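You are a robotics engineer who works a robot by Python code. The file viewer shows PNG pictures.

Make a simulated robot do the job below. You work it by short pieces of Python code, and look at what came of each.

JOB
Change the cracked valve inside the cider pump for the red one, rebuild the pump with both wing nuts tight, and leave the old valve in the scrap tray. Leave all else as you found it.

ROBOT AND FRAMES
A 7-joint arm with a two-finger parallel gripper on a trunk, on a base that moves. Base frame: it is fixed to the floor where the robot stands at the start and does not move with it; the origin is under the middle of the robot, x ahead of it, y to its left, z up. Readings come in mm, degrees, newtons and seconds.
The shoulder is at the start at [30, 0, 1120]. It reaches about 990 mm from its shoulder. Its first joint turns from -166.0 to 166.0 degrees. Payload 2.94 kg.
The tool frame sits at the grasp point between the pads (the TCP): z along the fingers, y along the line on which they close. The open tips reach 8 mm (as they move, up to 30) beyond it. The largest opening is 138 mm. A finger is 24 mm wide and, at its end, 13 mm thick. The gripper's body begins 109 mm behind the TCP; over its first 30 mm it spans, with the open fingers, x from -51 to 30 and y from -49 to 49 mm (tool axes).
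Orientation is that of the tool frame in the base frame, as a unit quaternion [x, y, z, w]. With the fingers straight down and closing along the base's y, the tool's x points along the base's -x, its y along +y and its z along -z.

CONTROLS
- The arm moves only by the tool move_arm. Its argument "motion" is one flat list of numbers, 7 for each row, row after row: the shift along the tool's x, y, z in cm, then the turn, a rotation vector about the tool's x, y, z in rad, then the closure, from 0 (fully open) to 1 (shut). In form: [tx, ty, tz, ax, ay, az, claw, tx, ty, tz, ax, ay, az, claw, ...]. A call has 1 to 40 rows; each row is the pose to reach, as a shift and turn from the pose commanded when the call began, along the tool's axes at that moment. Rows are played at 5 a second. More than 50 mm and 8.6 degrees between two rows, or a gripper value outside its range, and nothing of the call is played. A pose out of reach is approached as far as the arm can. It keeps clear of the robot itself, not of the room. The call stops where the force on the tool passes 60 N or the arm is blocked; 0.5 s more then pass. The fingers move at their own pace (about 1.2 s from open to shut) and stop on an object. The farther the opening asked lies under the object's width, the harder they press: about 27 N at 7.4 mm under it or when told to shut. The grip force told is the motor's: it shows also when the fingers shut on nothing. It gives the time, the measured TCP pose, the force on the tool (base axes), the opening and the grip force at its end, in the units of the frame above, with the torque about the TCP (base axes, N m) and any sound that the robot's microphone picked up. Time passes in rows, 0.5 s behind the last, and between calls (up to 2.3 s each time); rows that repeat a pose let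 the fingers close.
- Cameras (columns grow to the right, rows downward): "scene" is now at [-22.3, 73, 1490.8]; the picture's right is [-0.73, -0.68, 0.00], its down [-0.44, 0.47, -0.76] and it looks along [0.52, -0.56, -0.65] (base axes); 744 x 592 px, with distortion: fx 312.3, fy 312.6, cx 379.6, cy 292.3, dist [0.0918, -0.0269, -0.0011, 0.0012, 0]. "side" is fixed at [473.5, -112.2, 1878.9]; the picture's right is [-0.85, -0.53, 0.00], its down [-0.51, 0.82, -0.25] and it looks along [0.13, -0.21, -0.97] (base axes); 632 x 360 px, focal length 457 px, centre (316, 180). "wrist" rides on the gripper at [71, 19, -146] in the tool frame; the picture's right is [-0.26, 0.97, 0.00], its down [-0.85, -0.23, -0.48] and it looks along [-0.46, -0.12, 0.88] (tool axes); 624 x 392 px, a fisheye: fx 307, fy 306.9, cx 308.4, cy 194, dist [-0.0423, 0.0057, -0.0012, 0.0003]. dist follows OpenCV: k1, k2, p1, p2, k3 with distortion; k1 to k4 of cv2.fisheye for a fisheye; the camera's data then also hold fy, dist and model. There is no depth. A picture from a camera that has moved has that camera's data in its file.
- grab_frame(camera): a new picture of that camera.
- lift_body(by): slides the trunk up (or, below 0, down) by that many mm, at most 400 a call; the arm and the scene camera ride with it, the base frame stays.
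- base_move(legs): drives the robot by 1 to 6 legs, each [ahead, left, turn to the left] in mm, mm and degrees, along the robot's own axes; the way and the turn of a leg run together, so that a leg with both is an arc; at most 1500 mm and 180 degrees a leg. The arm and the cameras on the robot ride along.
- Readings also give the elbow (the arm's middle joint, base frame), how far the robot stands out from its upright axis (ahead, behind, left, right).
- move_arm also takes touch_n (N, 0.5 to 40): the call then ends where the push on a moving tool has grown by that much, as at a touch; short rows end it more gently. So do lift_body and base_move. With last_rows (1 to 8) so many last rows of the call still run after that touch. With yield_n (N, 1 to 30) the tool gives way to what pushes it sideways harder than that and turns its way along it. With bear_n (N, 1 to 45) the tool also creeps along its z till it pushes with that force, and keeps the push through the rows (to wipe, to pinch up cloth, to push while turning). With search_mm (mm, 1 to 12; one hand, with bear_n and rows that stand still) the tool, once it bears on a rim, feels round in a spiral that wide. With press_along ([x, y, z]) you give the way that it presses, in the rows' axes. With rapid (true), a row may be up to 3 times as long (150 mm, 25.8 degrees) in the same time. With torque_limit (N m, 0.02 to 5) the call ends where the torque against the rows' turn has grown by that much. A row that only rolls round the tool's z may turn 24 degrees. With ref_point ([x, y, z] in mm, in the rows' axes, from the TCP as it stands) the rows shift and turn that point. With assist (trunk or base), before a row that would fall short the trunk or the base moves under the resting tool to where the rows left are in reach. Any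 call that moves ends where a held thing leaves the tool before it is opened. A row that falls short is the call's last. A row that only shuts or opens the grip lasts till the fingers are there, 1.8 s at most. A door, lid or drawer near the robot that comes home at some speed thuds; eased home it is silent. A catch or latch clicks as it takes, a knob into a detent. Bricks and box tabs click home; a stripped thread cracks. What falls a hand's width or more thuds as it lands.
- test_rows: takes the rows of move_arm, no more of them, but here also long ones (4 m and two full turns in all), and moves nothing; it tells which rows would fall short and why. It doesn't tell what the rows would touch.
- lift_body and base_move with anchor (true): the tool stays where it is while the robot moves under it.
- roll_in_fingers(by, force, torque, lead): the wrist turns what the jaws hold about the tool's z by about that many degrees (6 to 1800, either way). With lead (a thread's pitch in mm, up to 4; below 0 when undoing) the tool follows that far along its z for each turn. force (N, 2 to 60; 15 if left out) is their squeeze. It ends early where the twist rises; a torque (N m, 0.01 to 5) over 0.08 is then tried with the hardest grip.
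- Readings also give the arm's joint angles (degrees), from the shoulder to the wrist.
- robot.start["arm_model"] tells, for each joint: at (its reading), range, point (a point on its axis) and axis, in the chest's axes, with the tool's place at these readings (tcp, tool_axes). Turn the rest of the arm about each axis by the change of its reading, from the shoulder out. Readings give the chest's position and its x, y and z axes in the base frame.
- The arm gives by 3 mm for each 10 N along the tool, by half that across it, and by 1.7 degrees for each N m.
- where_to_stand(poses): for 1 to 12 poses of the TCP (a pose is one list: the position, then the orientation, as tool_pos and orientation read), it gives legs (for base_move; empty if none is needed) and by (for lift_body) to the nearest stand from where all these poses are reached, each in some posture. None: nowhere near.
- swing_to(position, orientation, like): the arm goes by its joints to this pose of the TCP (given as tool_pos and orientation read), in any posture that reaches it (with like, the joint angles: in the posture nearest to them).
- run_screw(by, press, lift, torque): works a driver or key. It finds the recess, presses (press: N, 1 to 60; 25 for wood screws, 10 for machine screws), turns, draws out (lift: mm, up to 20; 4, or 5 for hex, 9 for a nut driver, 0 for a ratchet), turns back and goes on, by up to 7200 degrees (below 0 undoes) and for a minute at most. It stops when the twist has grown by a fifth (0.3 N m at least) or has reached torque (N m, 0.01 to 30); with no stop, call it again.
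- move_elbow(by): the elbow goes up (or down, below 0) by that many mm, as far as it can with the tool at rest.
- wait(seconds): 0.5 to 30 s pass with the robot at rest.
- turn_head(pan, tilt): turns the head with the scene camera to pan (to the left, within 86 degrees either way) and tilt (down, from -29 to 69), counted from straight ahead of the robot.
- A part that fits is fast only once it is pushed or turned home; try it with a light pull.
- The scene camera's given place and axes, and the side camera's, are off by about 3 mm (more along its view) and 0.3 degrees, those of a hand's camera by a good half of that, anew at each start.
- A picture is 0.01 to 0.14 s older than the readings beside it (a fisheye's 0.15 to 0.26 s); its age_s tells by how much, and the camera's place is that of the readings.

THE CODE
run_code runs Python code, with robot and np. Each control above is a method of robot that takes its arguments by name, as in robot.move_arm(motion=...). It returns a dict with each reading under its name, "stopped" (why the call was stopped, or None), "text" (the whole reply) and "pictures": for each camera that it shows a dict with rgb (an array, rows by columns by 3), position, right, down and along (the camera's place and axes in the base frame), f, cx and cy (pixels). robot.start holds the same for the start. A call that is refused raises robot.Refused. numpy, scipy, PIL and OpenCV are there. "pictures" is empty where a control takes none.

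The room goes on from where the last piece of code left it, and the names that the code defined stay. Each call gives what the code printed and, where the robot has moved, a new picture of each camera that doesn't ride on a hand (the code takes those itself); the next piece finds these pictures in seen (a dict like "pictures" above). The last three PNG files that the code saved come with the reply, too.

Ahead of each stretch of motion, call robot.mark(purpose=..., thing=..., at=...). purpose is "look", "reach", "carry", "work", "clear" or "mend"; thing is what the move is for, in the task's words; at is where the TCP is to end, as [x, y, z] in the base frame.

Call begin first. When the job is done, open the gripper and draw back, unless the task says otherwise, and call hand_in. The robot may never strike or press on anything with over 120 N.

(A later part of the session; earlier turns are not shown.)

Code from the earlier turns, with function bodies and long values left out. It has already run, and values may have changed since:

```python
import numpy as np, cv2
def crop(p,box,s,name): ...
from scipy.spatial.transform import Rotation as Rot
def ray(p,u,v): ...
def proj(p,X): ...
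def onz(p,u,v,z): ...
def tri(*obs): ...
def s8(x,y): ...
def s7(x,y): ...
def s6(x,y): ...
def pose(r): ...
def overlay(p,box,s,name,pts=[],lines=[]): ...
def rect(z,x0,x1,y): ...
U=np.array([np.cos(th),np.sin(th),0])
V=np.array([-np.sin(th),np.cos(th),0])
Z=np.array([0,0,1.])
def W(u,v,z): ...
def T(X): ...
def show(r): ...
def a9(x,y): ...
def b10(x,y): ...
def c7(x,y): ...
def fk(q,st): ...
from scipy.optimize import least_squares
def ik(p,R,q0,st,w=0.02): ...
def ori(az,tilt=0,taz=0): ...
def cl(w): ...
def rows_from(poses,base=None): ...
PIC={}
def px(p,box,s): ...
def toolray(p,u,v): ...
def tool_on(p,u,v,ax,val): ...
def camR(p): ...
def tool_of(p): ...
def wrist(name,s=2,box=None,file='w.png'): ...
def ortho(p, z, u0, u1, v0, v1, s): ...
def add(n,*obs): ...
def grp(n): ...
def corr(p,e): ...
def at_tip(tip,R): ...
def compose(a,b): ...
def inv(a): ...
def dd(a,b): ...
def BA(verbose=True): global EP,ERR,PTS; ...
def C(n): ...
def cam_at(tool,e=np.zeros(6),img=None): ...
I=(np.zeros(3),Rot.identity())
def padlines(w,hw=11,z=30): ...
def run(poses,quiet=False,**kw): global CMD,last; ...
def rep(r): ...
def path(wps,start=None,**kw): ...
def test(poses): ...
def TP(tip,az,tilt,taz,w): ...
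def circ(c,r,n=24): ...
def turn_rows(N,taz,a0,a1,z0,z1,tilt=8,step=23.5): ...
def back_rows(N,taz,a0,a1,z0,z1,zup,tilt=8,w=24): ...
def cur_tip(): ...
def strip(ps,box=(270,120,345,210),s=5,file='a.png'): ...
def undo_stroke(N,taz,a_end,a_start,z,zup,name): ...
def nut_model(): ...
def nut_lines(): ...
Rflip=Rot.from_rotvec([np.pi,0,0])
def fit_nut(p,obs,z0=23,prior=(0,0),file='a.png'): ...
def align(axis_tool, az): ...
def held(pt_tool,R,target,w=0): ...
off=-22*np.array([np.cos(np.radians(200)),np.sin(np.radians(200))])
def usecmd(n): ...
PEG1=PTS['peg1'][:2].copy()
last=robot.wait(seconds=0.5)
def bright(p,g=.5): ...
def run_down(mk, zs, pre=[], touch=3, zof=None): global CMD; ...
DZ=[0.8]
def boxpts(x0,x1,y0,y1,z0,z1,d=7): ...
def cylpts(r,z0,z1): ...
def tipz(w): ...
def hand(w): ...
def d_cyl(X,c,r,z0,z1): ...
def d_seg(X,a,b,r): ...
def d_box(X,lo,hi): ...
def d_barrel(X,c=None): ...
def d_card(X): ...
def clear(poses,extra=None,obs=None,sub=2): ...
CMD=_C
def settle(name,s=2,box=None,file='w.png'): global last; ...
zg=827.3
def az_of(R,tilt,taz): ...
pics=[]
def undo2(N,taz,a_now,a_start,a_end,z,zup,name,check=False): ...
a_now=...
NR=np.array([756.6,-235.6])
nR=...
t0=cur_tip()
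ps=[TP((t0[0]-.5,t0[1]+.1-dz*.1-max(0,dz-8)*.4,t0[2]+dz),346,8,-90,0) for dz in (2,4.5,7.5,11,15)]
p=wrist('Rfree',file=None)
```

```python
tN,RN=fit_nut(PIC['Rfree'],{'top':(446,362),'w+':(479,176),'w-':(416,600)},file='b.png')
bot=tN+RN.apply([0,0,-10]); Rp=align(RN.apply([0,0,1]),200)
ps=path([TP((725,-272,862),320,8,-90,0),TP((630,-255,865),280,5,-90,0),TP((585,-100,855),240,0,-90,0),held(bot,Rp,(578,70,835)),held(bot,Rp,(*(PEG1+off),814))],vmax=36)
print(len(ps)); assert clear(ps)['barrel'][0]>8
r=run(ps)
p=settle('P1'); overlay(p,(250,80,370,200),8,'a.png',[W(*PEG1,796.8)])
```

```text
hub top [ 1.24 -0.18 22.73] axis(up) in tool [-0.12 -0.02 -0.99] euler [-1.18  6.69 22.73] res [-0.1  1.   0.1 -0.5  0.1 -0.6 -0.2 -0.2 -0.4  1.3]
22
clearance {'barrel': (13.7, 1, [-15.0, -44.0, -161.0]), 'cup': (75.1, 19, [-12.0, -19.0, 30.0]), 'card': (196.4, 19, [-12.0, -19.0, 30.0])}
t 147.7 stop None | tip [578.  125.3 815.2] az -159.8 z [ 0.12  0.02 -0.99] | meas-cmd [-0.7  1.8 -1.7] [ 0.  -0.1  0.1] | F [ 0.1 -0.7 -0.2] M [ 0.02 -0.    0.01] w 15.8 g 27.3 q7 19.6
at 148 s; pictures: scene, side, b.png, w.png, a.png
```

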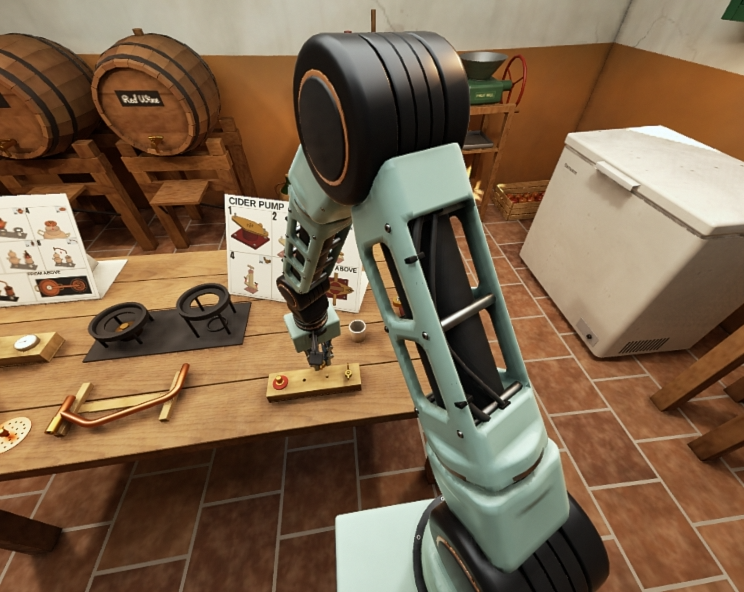

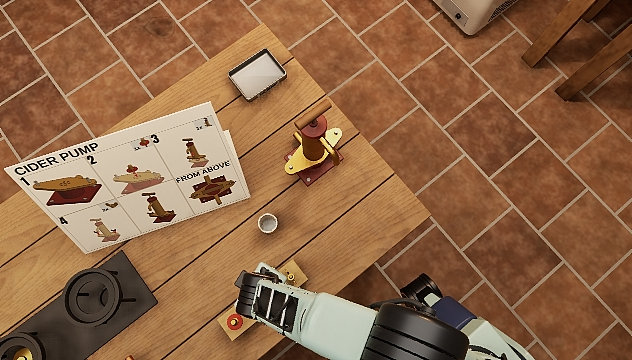

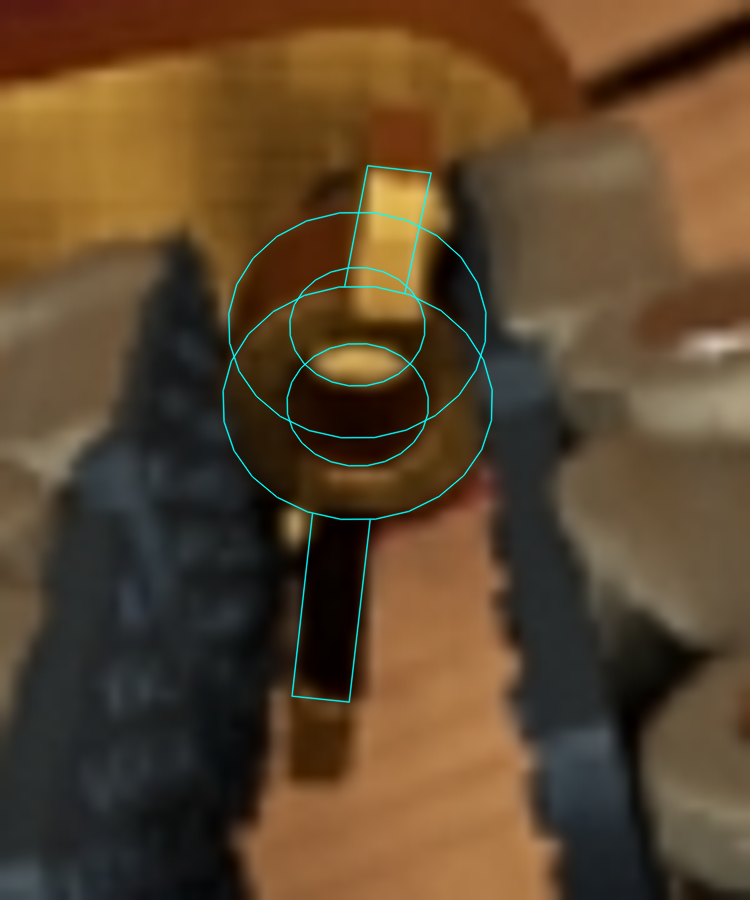

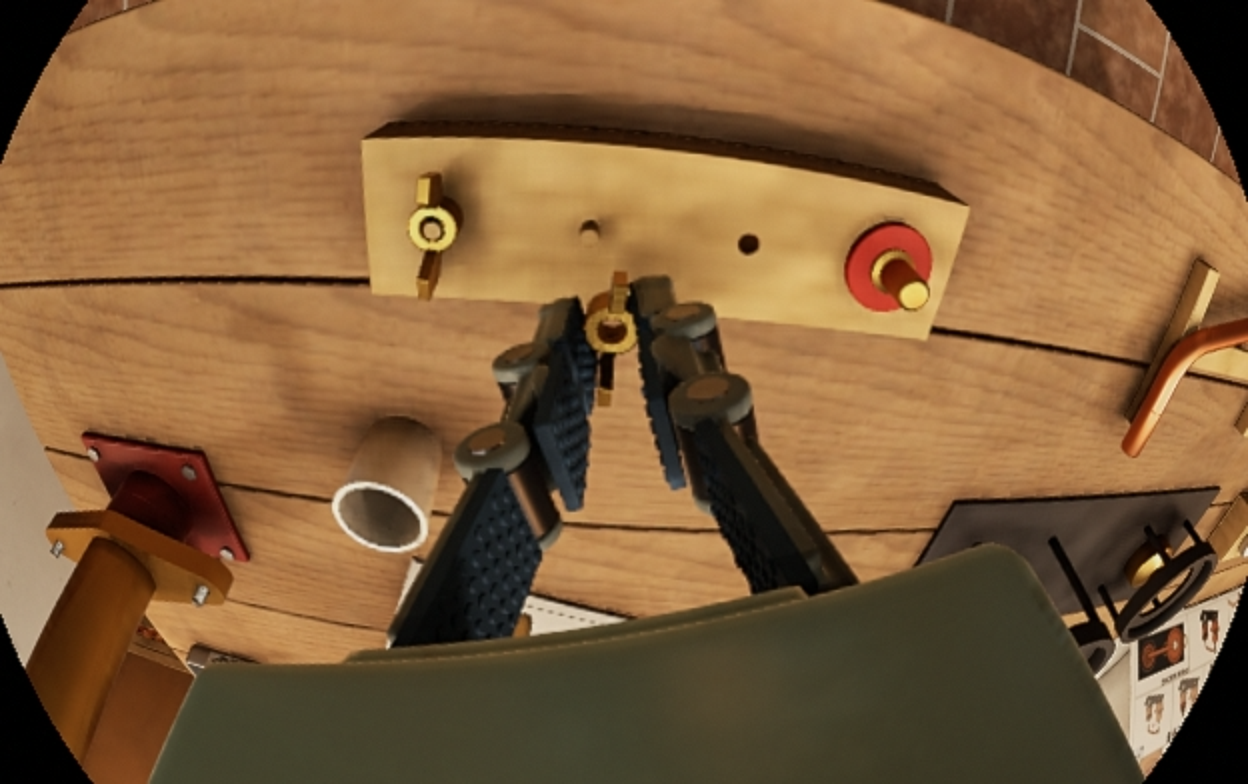

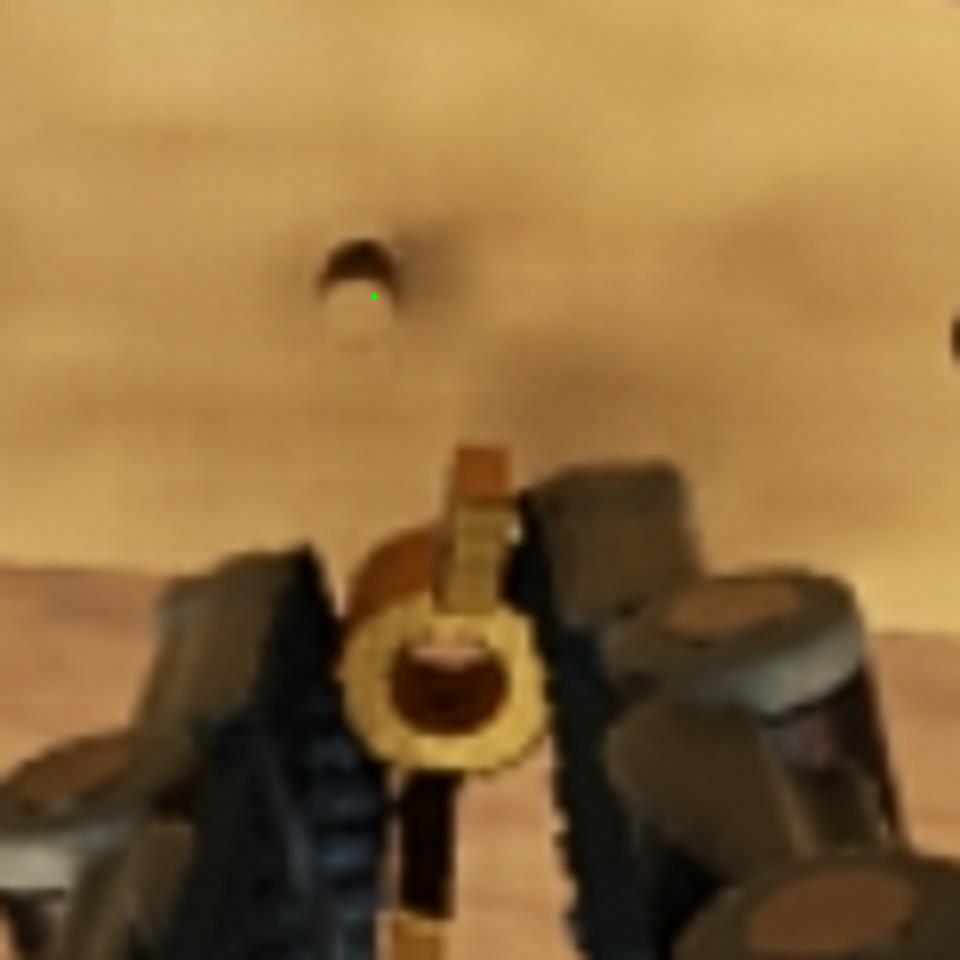

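```python
def refine(p,name,guess,win=3):
    pass
crop(p,(170,55,270,160),9,'a.png'); crop(p,(360,90,495,180),8,'b.png'); crop(p,(10,205,130,315),8,'c.png')
```

```text
at 148 s; pictures: a.png, b.png, c.png
```

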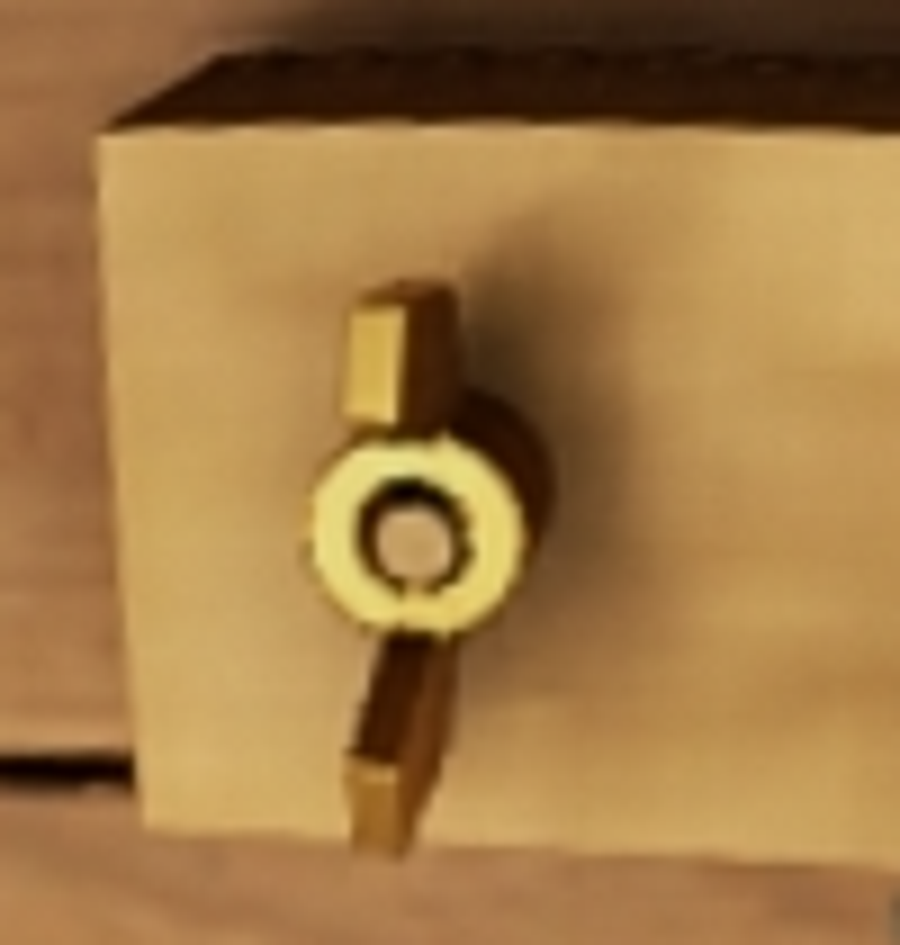

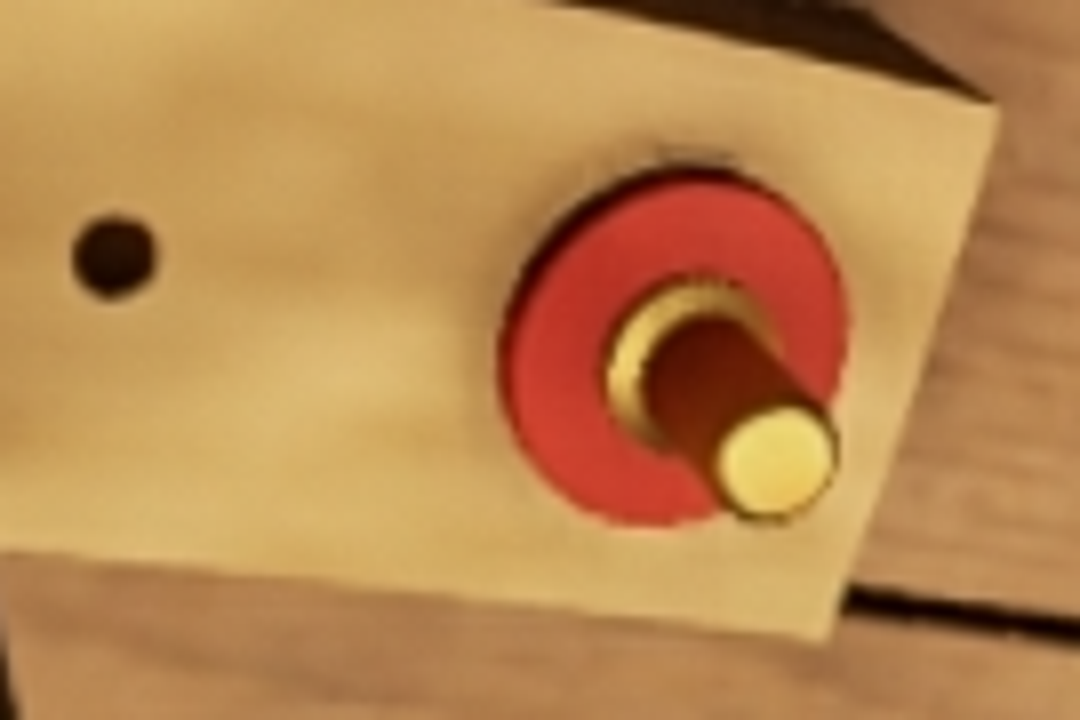

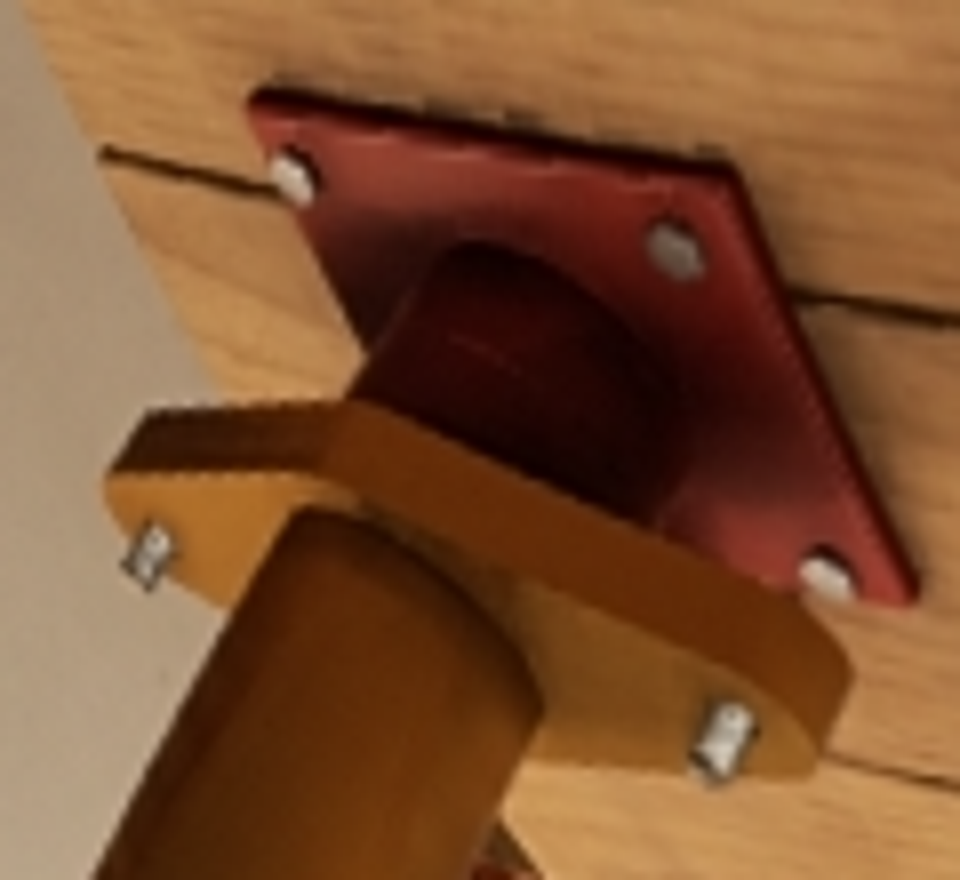

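```python
def pnp(p,obs,sp=2.0,sr=0.25):
    # tool pose in the map's frame from known points
    X=np.array([W(*(PTS[n] if isinstance(n,str) else n)) for n,_ in obs]);uv=np.array([q[1:] for _,q in obs]);P,R=p['cmd']
    def mk(x): return P+x[:3],Rot.from_rotvec(np.radians(x[3:]))*R
    f=lambda x:np.r_[((proj(cam_at(mk(x),ERR['wrist']),X)-uv)/.35).ravel(),x[:3]/sp,x[3:]/sr]
    s=least_squares(f,np.zeros(6),loss='soft_l1'); print('pnp shift',T(s.x[:3]),'rot',T(s.x[3:]),'res px',(np.linalg.norm(s.fun[:-6].reshape(-1,2),axis=1)*.35).round(1)); return mk(s.x)
ka=px(p,(170,55),9);kb=px(p,(360,90),8);kc=px(p,(10,205),8);k=px(p,(250,80),8)
obs=[('c2',ka(97,135)),('c1',ka(141,828)),('peg2',ka(414,543)),('peg1',k(359,311)),('hole',kb(115,257)),('knob',kb(776,461)),('c3',kb(1001,106)),('c4',kb(826,643)),('bolt1',kc(675,251)),('bolt3',kc(293,179)),('bolt2',kc(825,578)),('nutL',kc(711,764)),('nutR',kc(141,573))]
tp=pnp(p,obs)
for n,q in obs: add(n,q)
print('peg1 by ray at tracked pose',[T(onz(*k(359,311),z)) for z in (796.8,798.8)])
tN2,RN2=fit_nut(p,{'top':(447,682-320),'w+':(480,500-320),'w-':(420,920-320)},file='b.png')
print(ERR['wrist'])
```

```text
pnp shift [-1.04  2.07 -3.47] rot [-0.02 -0.04  0.3 ] res px [0.4 0.5 0.5 0.9 0.2 0.3 0.4 0.6 0.1 0.2 1.2 0.5 1.2]
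peg1 by ray at tracked pose [array([557.54, 114.17, 796.8 ]), array([556.77, 114.18, 798.8 ])]
hub top [ 1.22 -0.09 22.59] axis(up) in tool [-0.14 -0.01 -0.99] euler [-0.55  8.06 22.26] res [ 0.   1.4  0.  -0.6  0.  -0.8 -0.3 -0.1 -0.2  1.6]
[ 0.02  0.13 -1.18 -0.25 -0.09 -0.03]
at 148 s; pictures: b.png
```

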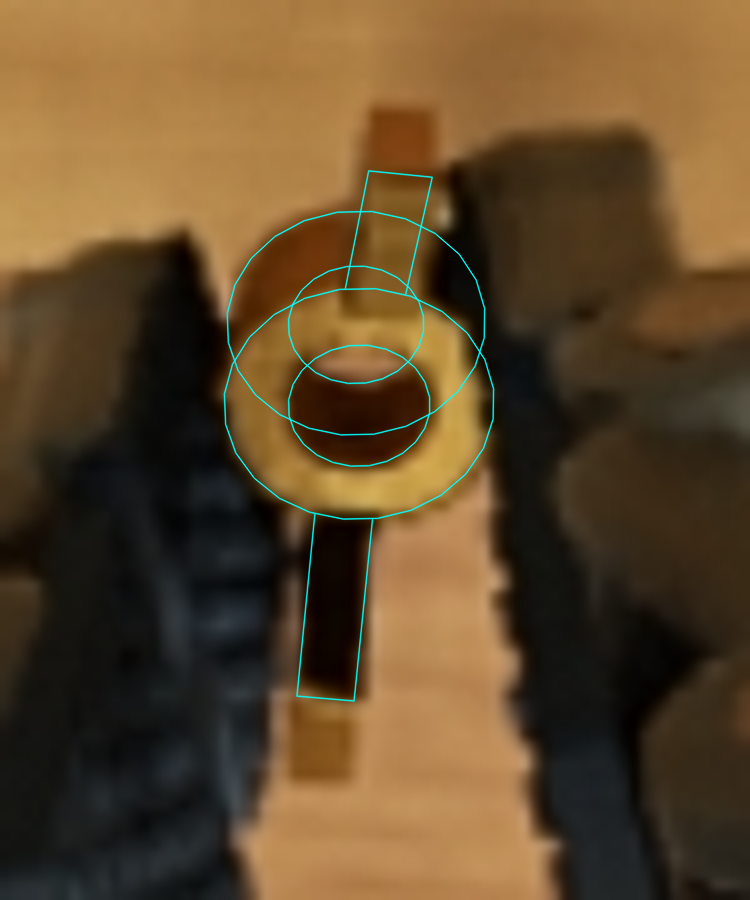

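```python
def patch(c,X,h,s=4):
    g=np.arange(-h,h+1e-6,1/s);uu,vv=np.meshgrid(X[0]+g,X[1]+g,indexing='ij')
    q=proj(c,(uu[...,None]*U+vv[...,None]*V+X[2]*Z).reshape(-1,3)).reshape(*uu.shape,2).astype(np.float32)
    return cv2.remap(c['rgb'],q[...,0],q[...,1],cv2.INTER_CUBIC).astype(np.float32)
def track(ref,new,names,h=6,m=5,s=4):
    # ref,new: cameras with rgb; returns pixel observations in new
    out=[]
    for n in names:
        X=PTS[n] if isinstance(n,str) else n
        a=patch(ref,X,h,s);b=patch(new,X,h+m,s);M=cv2.matchTemplate(b,a,cv2.TM_CCOEFF_NORMED);i,j=np.unravel_index(M.argmax(),M.shape)
        if M[i,j]<.75 or i in(0,M.shape[0]-1) or j in(0,M.shape[1]-1): print('lost',n,round(M[i,j],2));continue
        di=.5*(M[i-1,j]-M[i+1,j])/(M[i-1,j]-2*M[i,j]+M[i+1,j]);dj=.5*(M[i,j-1]-M[i,j+1])/(M[i,j-1]-2*M[i,j]+M[i,j+1])
        d=np.array([(i+di)/s-m,(j+dj)/s-m,0]); out.append((n,(new,*proj(new,W(*(X+d)))[0])))
    return out
def CE(tool,img=None): return cam_at(tool,ERR['wrist'],img)
REF={'block':CE(tp,p)}
CMD=(tp[0],CMD[1]); p['anch']=tp
# nut in the tool frame with the same camera model
_ca=cam_at
def fit_nut(p,obs,z0=23,prior=(0,0),file='a.png',box=(250,120),s=8,sy=5):
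    c=CE(I,p);M=nut_model();M['lip']=np.array([0,0,-10.]);k=px(c,box,s)
    def P(x): return x[:3],Rot.from_euler('zyx',x[3:][::-1],degrees=True)*Rflip
    def f(x):
        t,R=P(x); o=[(proj(c,t+R.apply(M[n]))[0]-k(*q)[1:])/.25 for n,q in obs.items() if n!='lip']
        o=list(np.ravel(o))
        if 'lip' in obs: o.append((proj(c,t+R.apply(nut_lines()[3]))[:,1].max()-k(0,obs['lip'])[2])/.3)
        return np.r_[o,(x[2]-z0)/1.5,x[1]/1.,(x[3]-prior[0])/3,(x[4]-prior[1])/sy]
    s_=least_squares(f,[0,0,z0,0,0,obs.get('yaw',20)] if False else [0,0,z0,0,0,10]);t,R=P(s_.x)
    overlay(c,(270,125,345,215),10,file,[],[t+R.apply(l) for l in nut_lines()])
    print('hub top',t,'axis(up) in tool',R.apply([0,0,1]),'euler',s_.x[3:],'res',s_.fun.round(1)); return t,R
tN,RN=fit_nut(p,{'top':(447,362),'w+':(480,180),'w-':(420,600),'lip':340},file='b.png',sy=10)
bot=tN+RN.apply([0,0,-10]); Rp=align(RN.apply([0,0,1]),200)
PEG1=T(onz(*px(REF['block'],(250,80),8)(359,311),796.9))[:2]; print(PEG1,bot)
ps=path([held(bot,Rp,(*(PEG1+off*.2),806)),held(bot,Rp,(*PEG1,800.5))],vmax=8,ease=False)
r=run(ps); p=settle('P1b',file=None)
obs=track(REF['block'],CE(CMD,p),['c1','c2','c3','c4','hole','peg2','knob']); tq=pnp(p,obs)
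print('bore bottom',T(tq[0]+tq[1].apply(bot)),'peg',PEG1)
crop(bright(p,.6),(270,125,345,215),10,'a.png')
```

```text
hub top [ 1.35 -0.36 20.55] axis(up) in tool [-0.16 -0.   -0.99] euler [-0.14  8.94 22.15] res [-0.2  0.7  0.1 -0.2  0.2 -1.6  1.2 -1.6 -0.4 -0.   0.9]
[556.   115.84] [ 2.91 -0.34 30.43]
t 149.5 stop None | tip [556.8 115.7 806.1] az -159.6 z [ 0.15  0.05 -0.99] | meas-cmd [-1.7 -1.4  4.7] [-0.2 -0.1  0.3] | F [ 0.3 -0.2 -0.2] M [0. 0. 0.] w 15.8 g 26.8 q7 20.5
lost c1 0.93
pnp shift [-0.62 -1.22  1.69] rot [-0.02 -0.1   0.1 ] res px [0.4 0.2 4.3 0.2 0.5 0.3]
bore bottom [555.43 114.62 802.19] peg [556.   115.84]
at 150 s; pictures: scene, side, b.png, a.png
```

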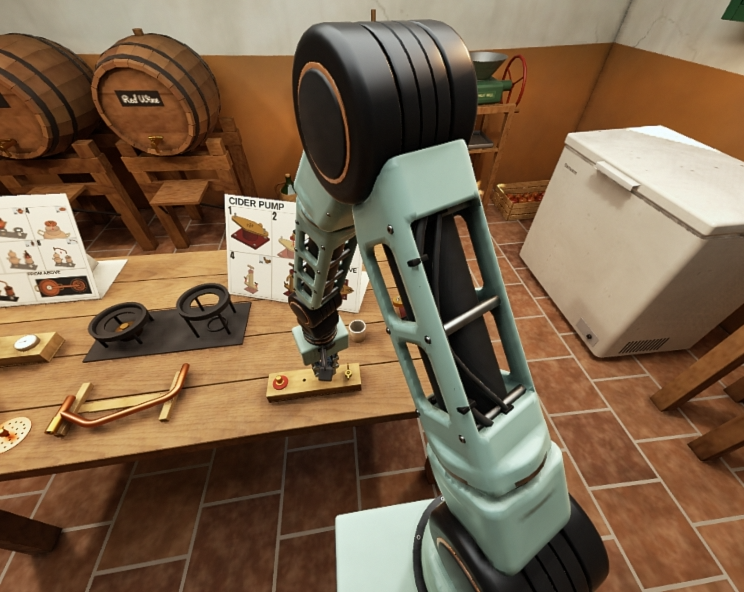

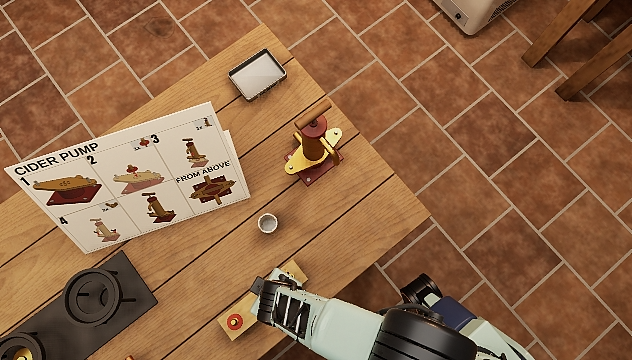

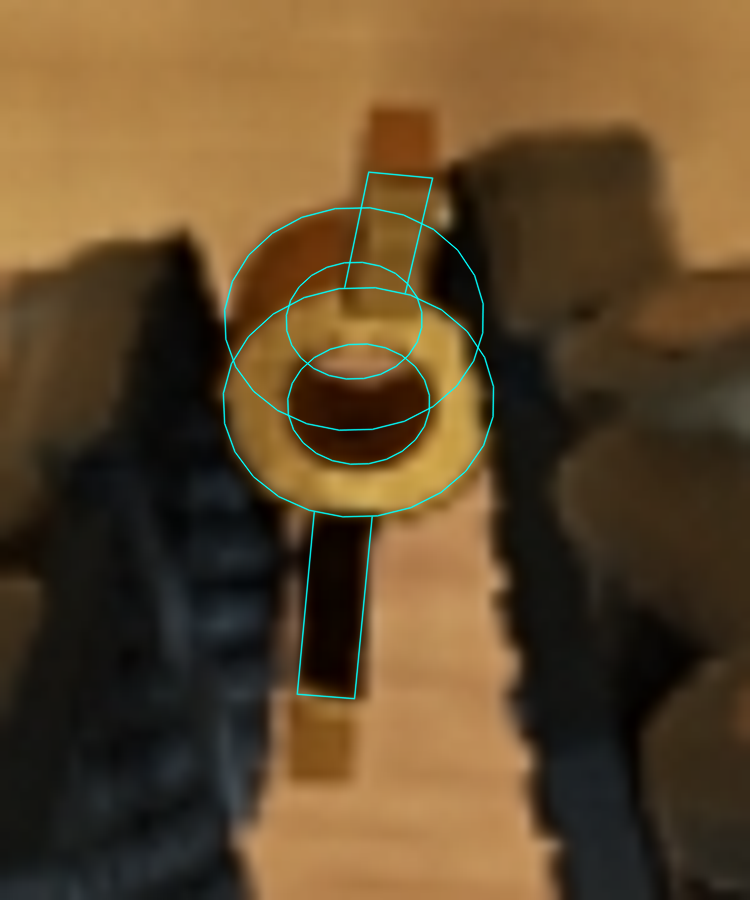

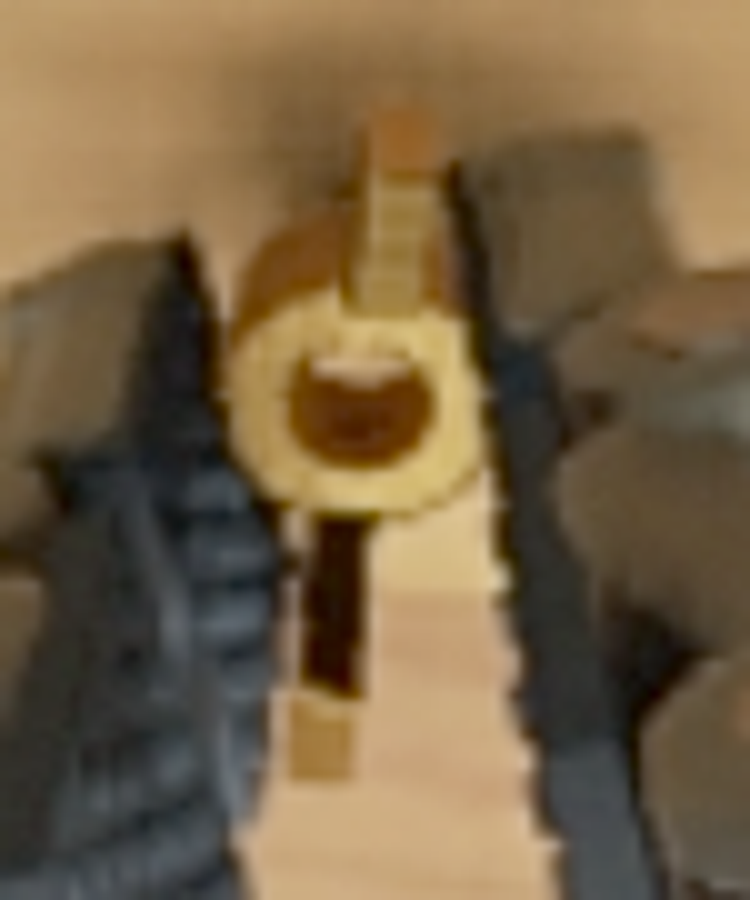

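```python
cpos=CE(I)['position']; dvec=(bot-cpos)/(bot[2]-cpos[2]); bot=bot+dvec*(32.7-bot[2]); print(bot)
CMD=(tq[0],CMD[1]); print('bore bottom',T(CMD[0]+CMD[1].apply(bot)))
DZ[0]=np.mean([dd(pose(last),CMD)[0][2],dd(p['tool'],CMD)[0][2]]); print(DZ)
r,z=run_down(lambda z:held(bot,Rp,(*PEG1,z)),(799,797.3,795.5,793.5,791,789,787.5,786,784.5,783),touch=4)
p=wrist('P1c',file=None); crop(p,(250,120,370,240),6,'a.png')
```

```text
[ 2.04 -0.6  32.7 ]
bore bottom [556.6  114.78 800.08]
[np.float64(3.063955351327195)]
t 152.5 stop stopped in row 10: the force on the tool changed by as much as was asked; the commanded pose now lies on the row's line, as far along as the tool got | tip [557.  115.8 791.3] az -159.6 z [ 0.15  0.05 -0.99] | meas-cmd [-0.3 -1.1  3.1] [-0.2 -0.1  0.3] | F [ 0.4 -0.4  0.7] M [-0.01 -0.04 -0.02] w 15.8 g 27.1 q7 21.2
    stopped in row 10 the force on the tool changed by as much as was asked; the commanded pose now lies on the row's line, as far along as the tool got
   z reached 785.2
at 153 s; pictures: scene, side, a.png
```

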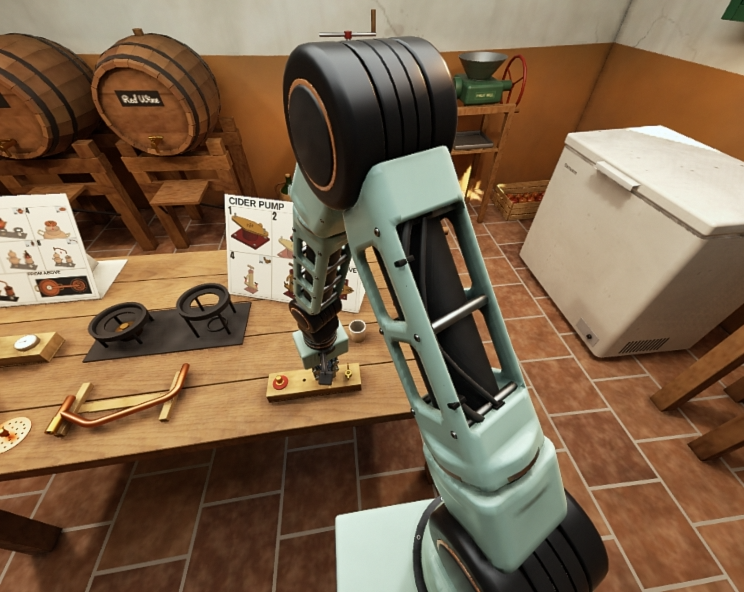

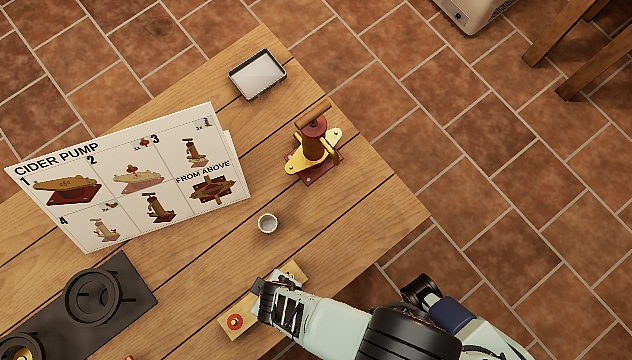

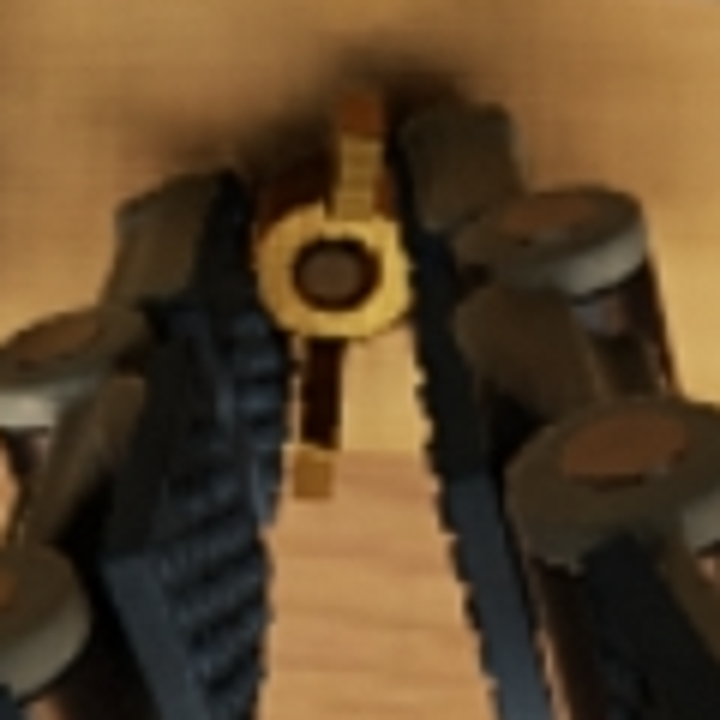

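```python
CMD=(CMD[0]+Z*1.8,CMD[1]); DZ[0]=1.3
for n in ['R0','R1']: pass
c=CE(PIC['Lfree']['cmd'],bright(PIC['Lfree'],.7))
PC=np.array([757.0,-167.3])
L=[circ((*PC,1000),27,48),circ((*PC,985),27,48),circ((*PC,824),24,48),circ((*PC,985),24,48),np.array([W(PC[0]-u,PC[1],966) for u in(24,40,60)])]
overlay(c,(0,0,280,392),3,'a.png',[],L)
c=CE(tp,PIC['P1'])
overlay(c,(10,205,130,315),8,'b.png',[W(*PTS['nutL']),W(*PTS['nutR'])],[circ((757.4,-97.1,z),16) for z in(824,816,808)]+[circ((*PC,824),24,48)])
```

```text
at 153 s; pictures: a.png, b.png
```

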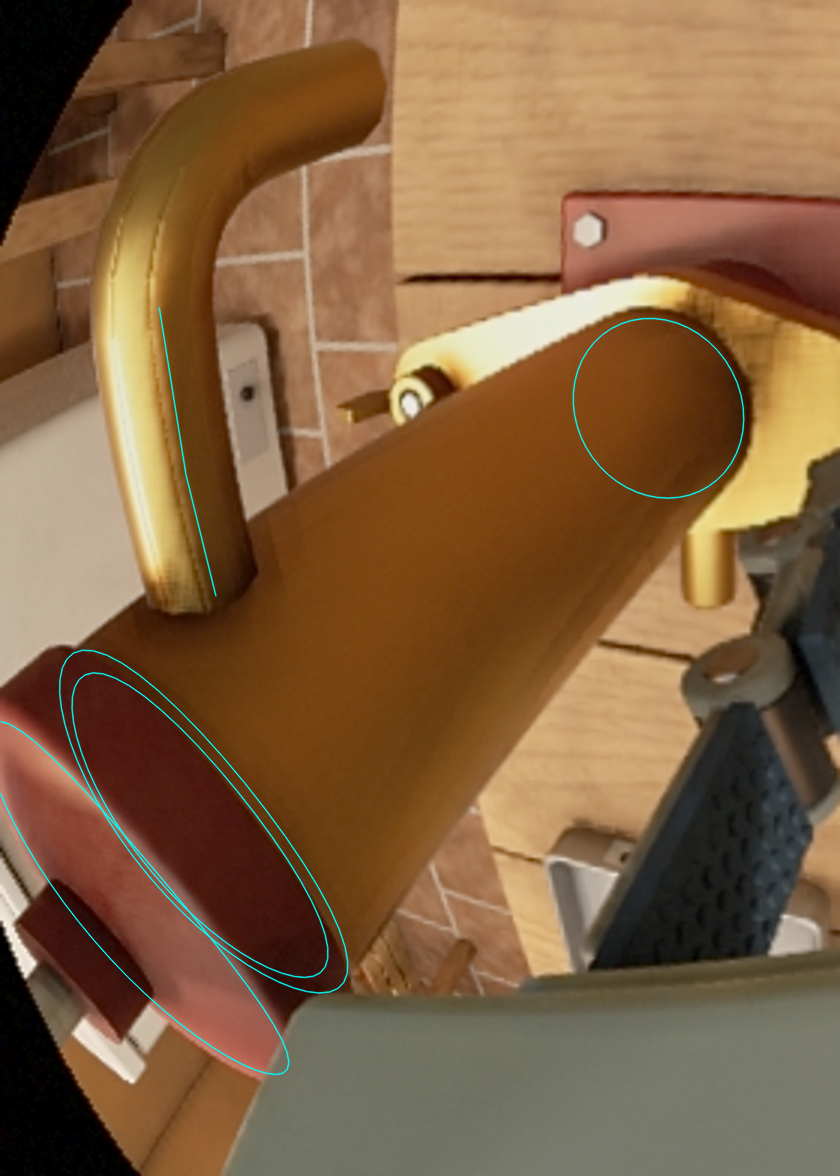

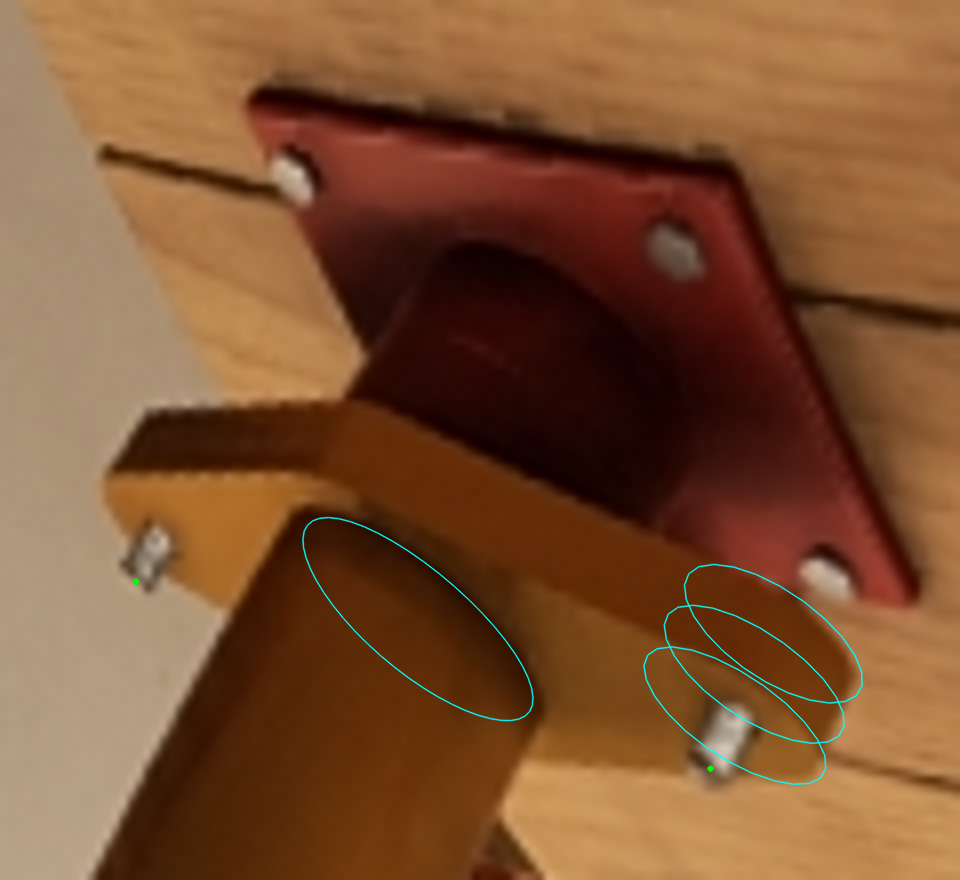

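```python
def HP(tcp,az,w,tilt=0,taz=0): return (W(*tcp),ori(az,tilt,taz),cl(w))
robot.mark(purpose='clear',thing='right wing nut',at=(CMD[0]+Z*22).tolist())
r=run([(CMD[0],CMD[1],cl(24)),(CMD[0]+Z*9,CMD[1],cl(24)),(CMD[0]+Z*24,CMD[1],cl(24))])
ZB=1009.
ps=path([HP((600,70,935),215,45),HP((700,-15,1030),252,72),HP((755,-85,1052),270,76),HP((757,-145,1030),270,76),HP((*PC,ZB),270,76)],vmax=36)
print(len(ps)); o=clear(ps); test(ps)
assert o['barrel'][0]>7 and o['card'][0]>25
robot.mark(purpose='reach',thing='pump barrel',at=W(*PC,ZB).tolist())
r=run(ps); p=settle('B0')
overlay(CE(CMD,p),(200,60,420,300),4,'a.png',[W(*PTS['nutR'])],[circ((*PC,999),28,48)])
```

```text
t 153.8 stop None | tip [555.9 118.6 815.7] az -159.8 z [ 0.15  0.05 -0.99] | meas-cmd [-1.4  1.7  1.7] [-0.1 -0.1  0.2] | F [-0.3  0.3 -0.6] M [-0.01  0.02  0.  ] w 24.0 g 0.1 q7 20.4
14
clearance {'barrel': (9.9, 13, [12.0, -38.0, 25.0]), 'cup': (93.9, 2, [-12.0, -30.0, 30.0]), 'card': (111.1, 10, [-12.0, -50.0, 25.0])}
every row is in reach
t 157.0 stop None | tip [ 755.2 -167.7  981.4] az -89.7 z [-0.  0. -1.] | meas-cmd [-1.7 -0.4  2.4] [0.1 0.1 0.3] | F [ 0.1  0.6 -0.5] M [ 0.   -0.03  0.  ] w 76.5 g 0.2 q7 -89.7
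at 158 s; pictures: scene, side, w.png, a.png
```

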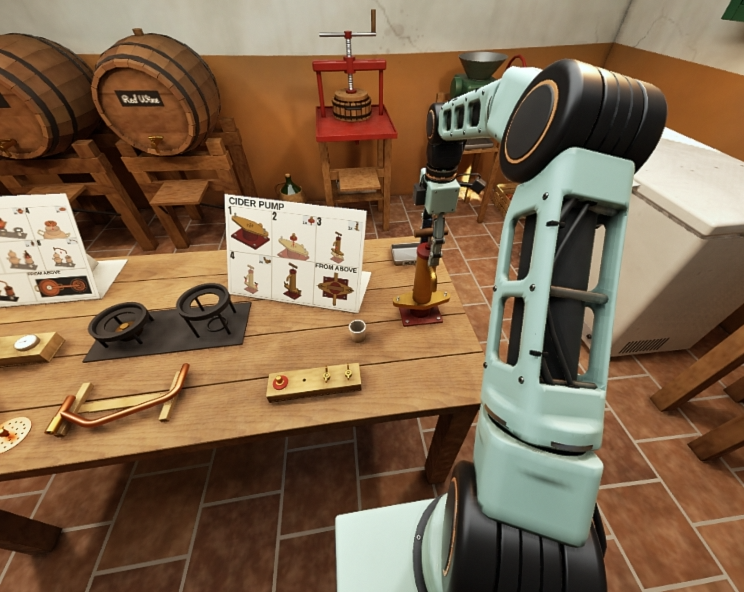

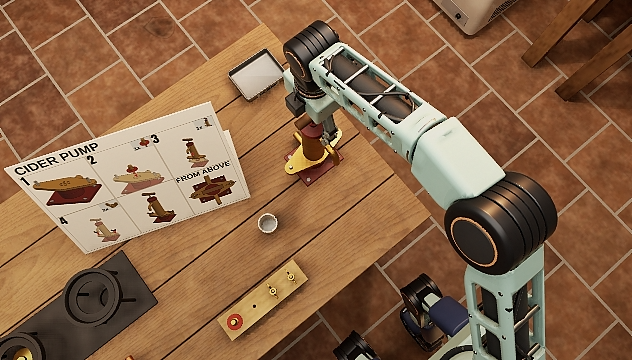

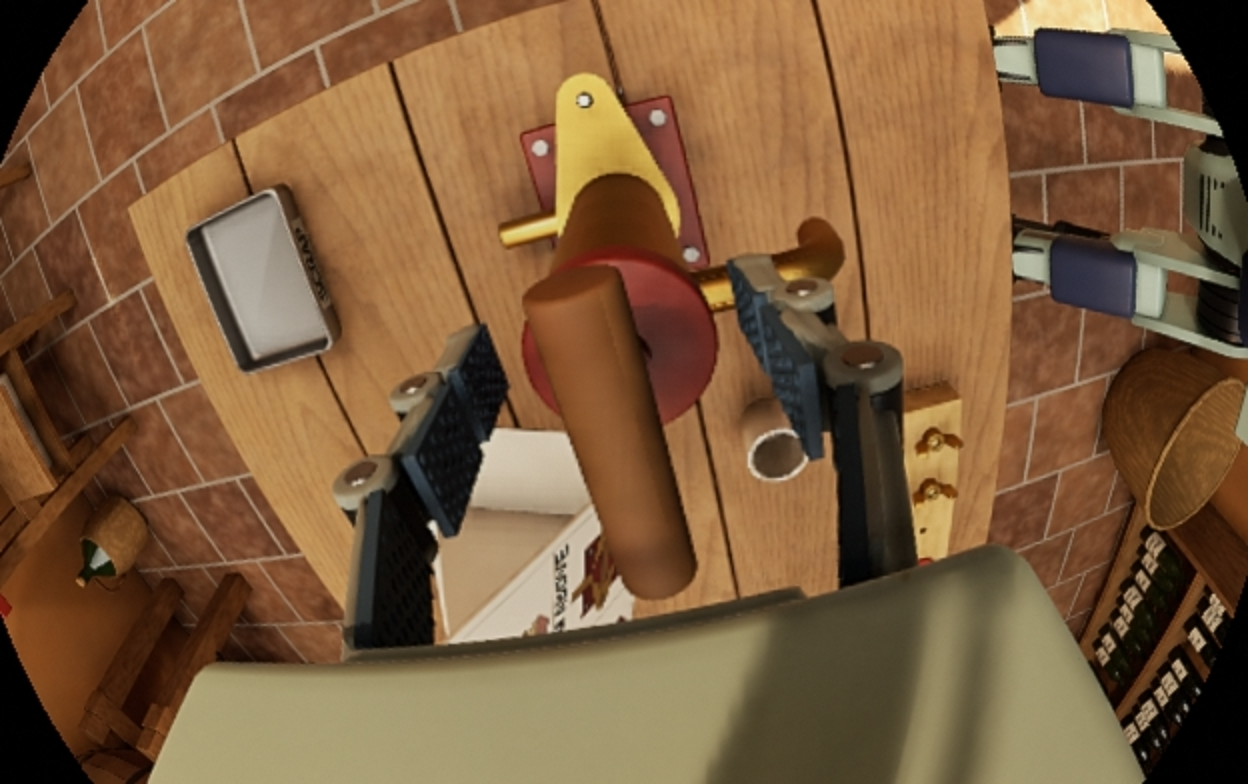

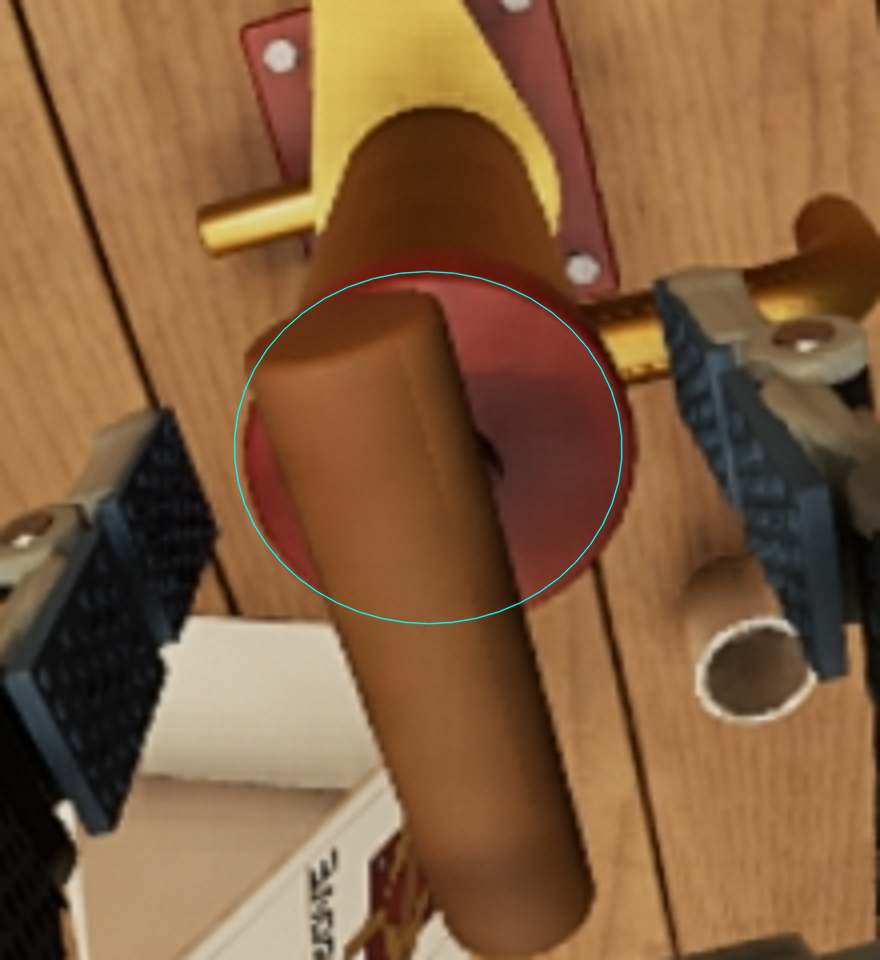

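```python
c=CE(CMD,p);k=px(c,(200,60),4)
for n,q,x in [('L+x',(165,410),11),('L-x',(217,535),-11),('R+x',(657,283),11)]: print(n,tool_on(*k(*q),0,x),tool_on(*k(*q),1,39.3*(1 if n[0]=='R' else -1)))
E=[(246,450),(250,500),(290,580),(560,590),(610,535),(634,460),(622,385),(590,335),(530,292),(470,274)]
for z in (996,998,1000):
    Q=np.array([T(onz(*k(*q),z))[:2] for q in E]); s=least_squares(lambda x:np.hypot(*(Q-x[:2]).T)-x[2],[757,-167,28]); print(z,s.x,s.fun.round(1))
k2=px(c,(0,0),2)
print('stud',T(onz(*k2(585,100.5),834)),'bolts',T(onz(*k2(657,117),768.7)),T(onz(*k2(540,148),768.7)),T(onz(*k2(691.5,254.5),768.7)))
crop(p,(250,25,350,95),10,'a.png')
```

```text
L+x [ 11.   -40.82  29.05] [ 12.49 -39.3   24.64]
L-x [-11.   -38.96  25.21] [-11.47 -39.3   26.2 ]
R+x [11.   39.34 29.64] [11.13 39.3  29.26]
996 [ 756.13 -164.82   29.09] [-0.8 -0.3  1.2 -0.3 -0.3 -0.1  0.1  0.2  0.1  0.1]
998 [ 755.89 -165.73   28.74] [-0.8 -0.3  1.2 -0.3 -0.3 -0.1  0.1  0.2  0.1  0.1]
1000 [ 755.65 -166.64   28.38] [-0.8 -0.3  1.2 -0.3 -0.3 -0.1  0.1  0.2  0.1  0.1]
stud [ 755.14 -235.14  834.  ] bolts [ 718.65 -212.42  768.7 ] [ 794.57 -212.63  768.7 ] [ 719.01 -117.89  768.7 ]
at 158 s; pictures: a.png
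```

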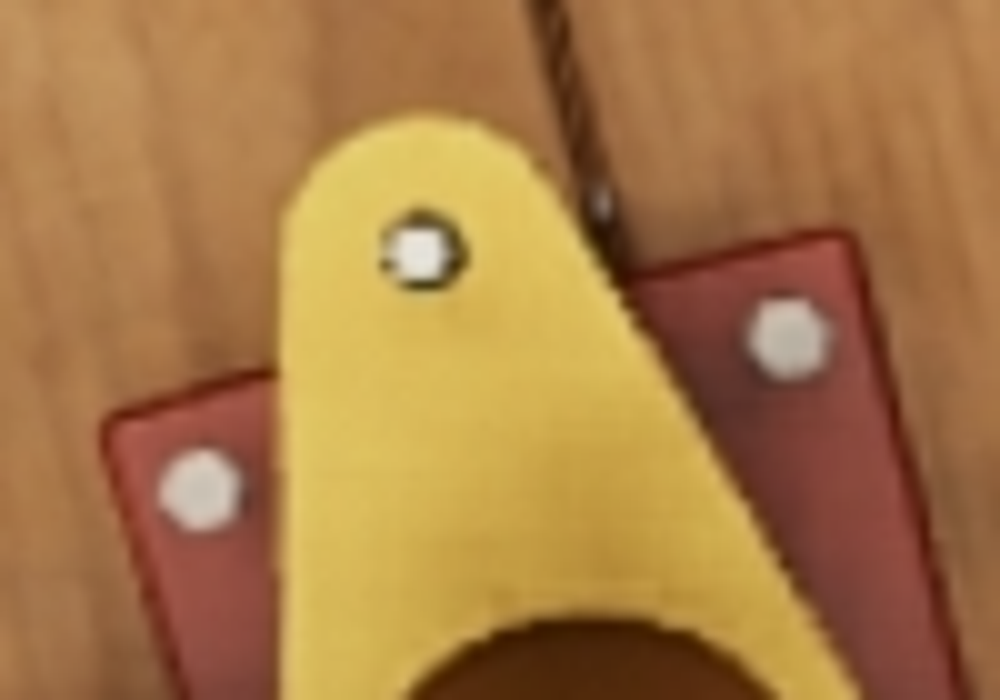

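```python
GB=np.array([755.9,-165.7])
r=run([HP((*GB,ZB),270,68),HP((*GB,ZB),270,60),HP((*GB,ZB),270,0),HP((*GB,ZB),270,0),HP((*GB,ZB),270,0)])
p=wrist('B1',file=None); p['cmd']=CMD
assert 52<r['gripper_width']<59
robot.mark(purpose='carry',thing='pump barrel',at=W(590,-166,950).tolist())
r=run([HP((*GB,ZB+dz),270,0) for dz in (2,5,9,14,19,24,29,34,39,44,48,48,48)],touch_n=28)
p=wrist('B2'); p['cmd']=CMD; crop(p,(250,25,350,95),10,'a.png')
```

```text
t 159.0 stop None | tip [ 756.2 -166.2  981.9] az -89.7 z [-0. -0. -1.] | meas-cmd [ 0.4 -0.5  2.9] [-0.   0.2  0.3] | F [-0.8 -0.3  2.3] M [-0.01 -0.17  0.  ] w 57.4 g 26.6 q7 -89.4
    mean force [-1.23, 0.65, 0.92]
t 162.6 stop None | tip [ 755.1 -165.3 1029.2] az -89.7 z [-0. -0. -1.] | meas-cmd [-0.7  0.4  2.2] [-0.   0.2  0.3] | F [  0.6   0.6 -12. ] M [-0.01 -0.04  0.  ] w 57.4 g 26.1 q7 -90.2
    mean force [0.07, 0.07, -11.54]
at 163 s; pictures: scene, side, w.png, a.png
```

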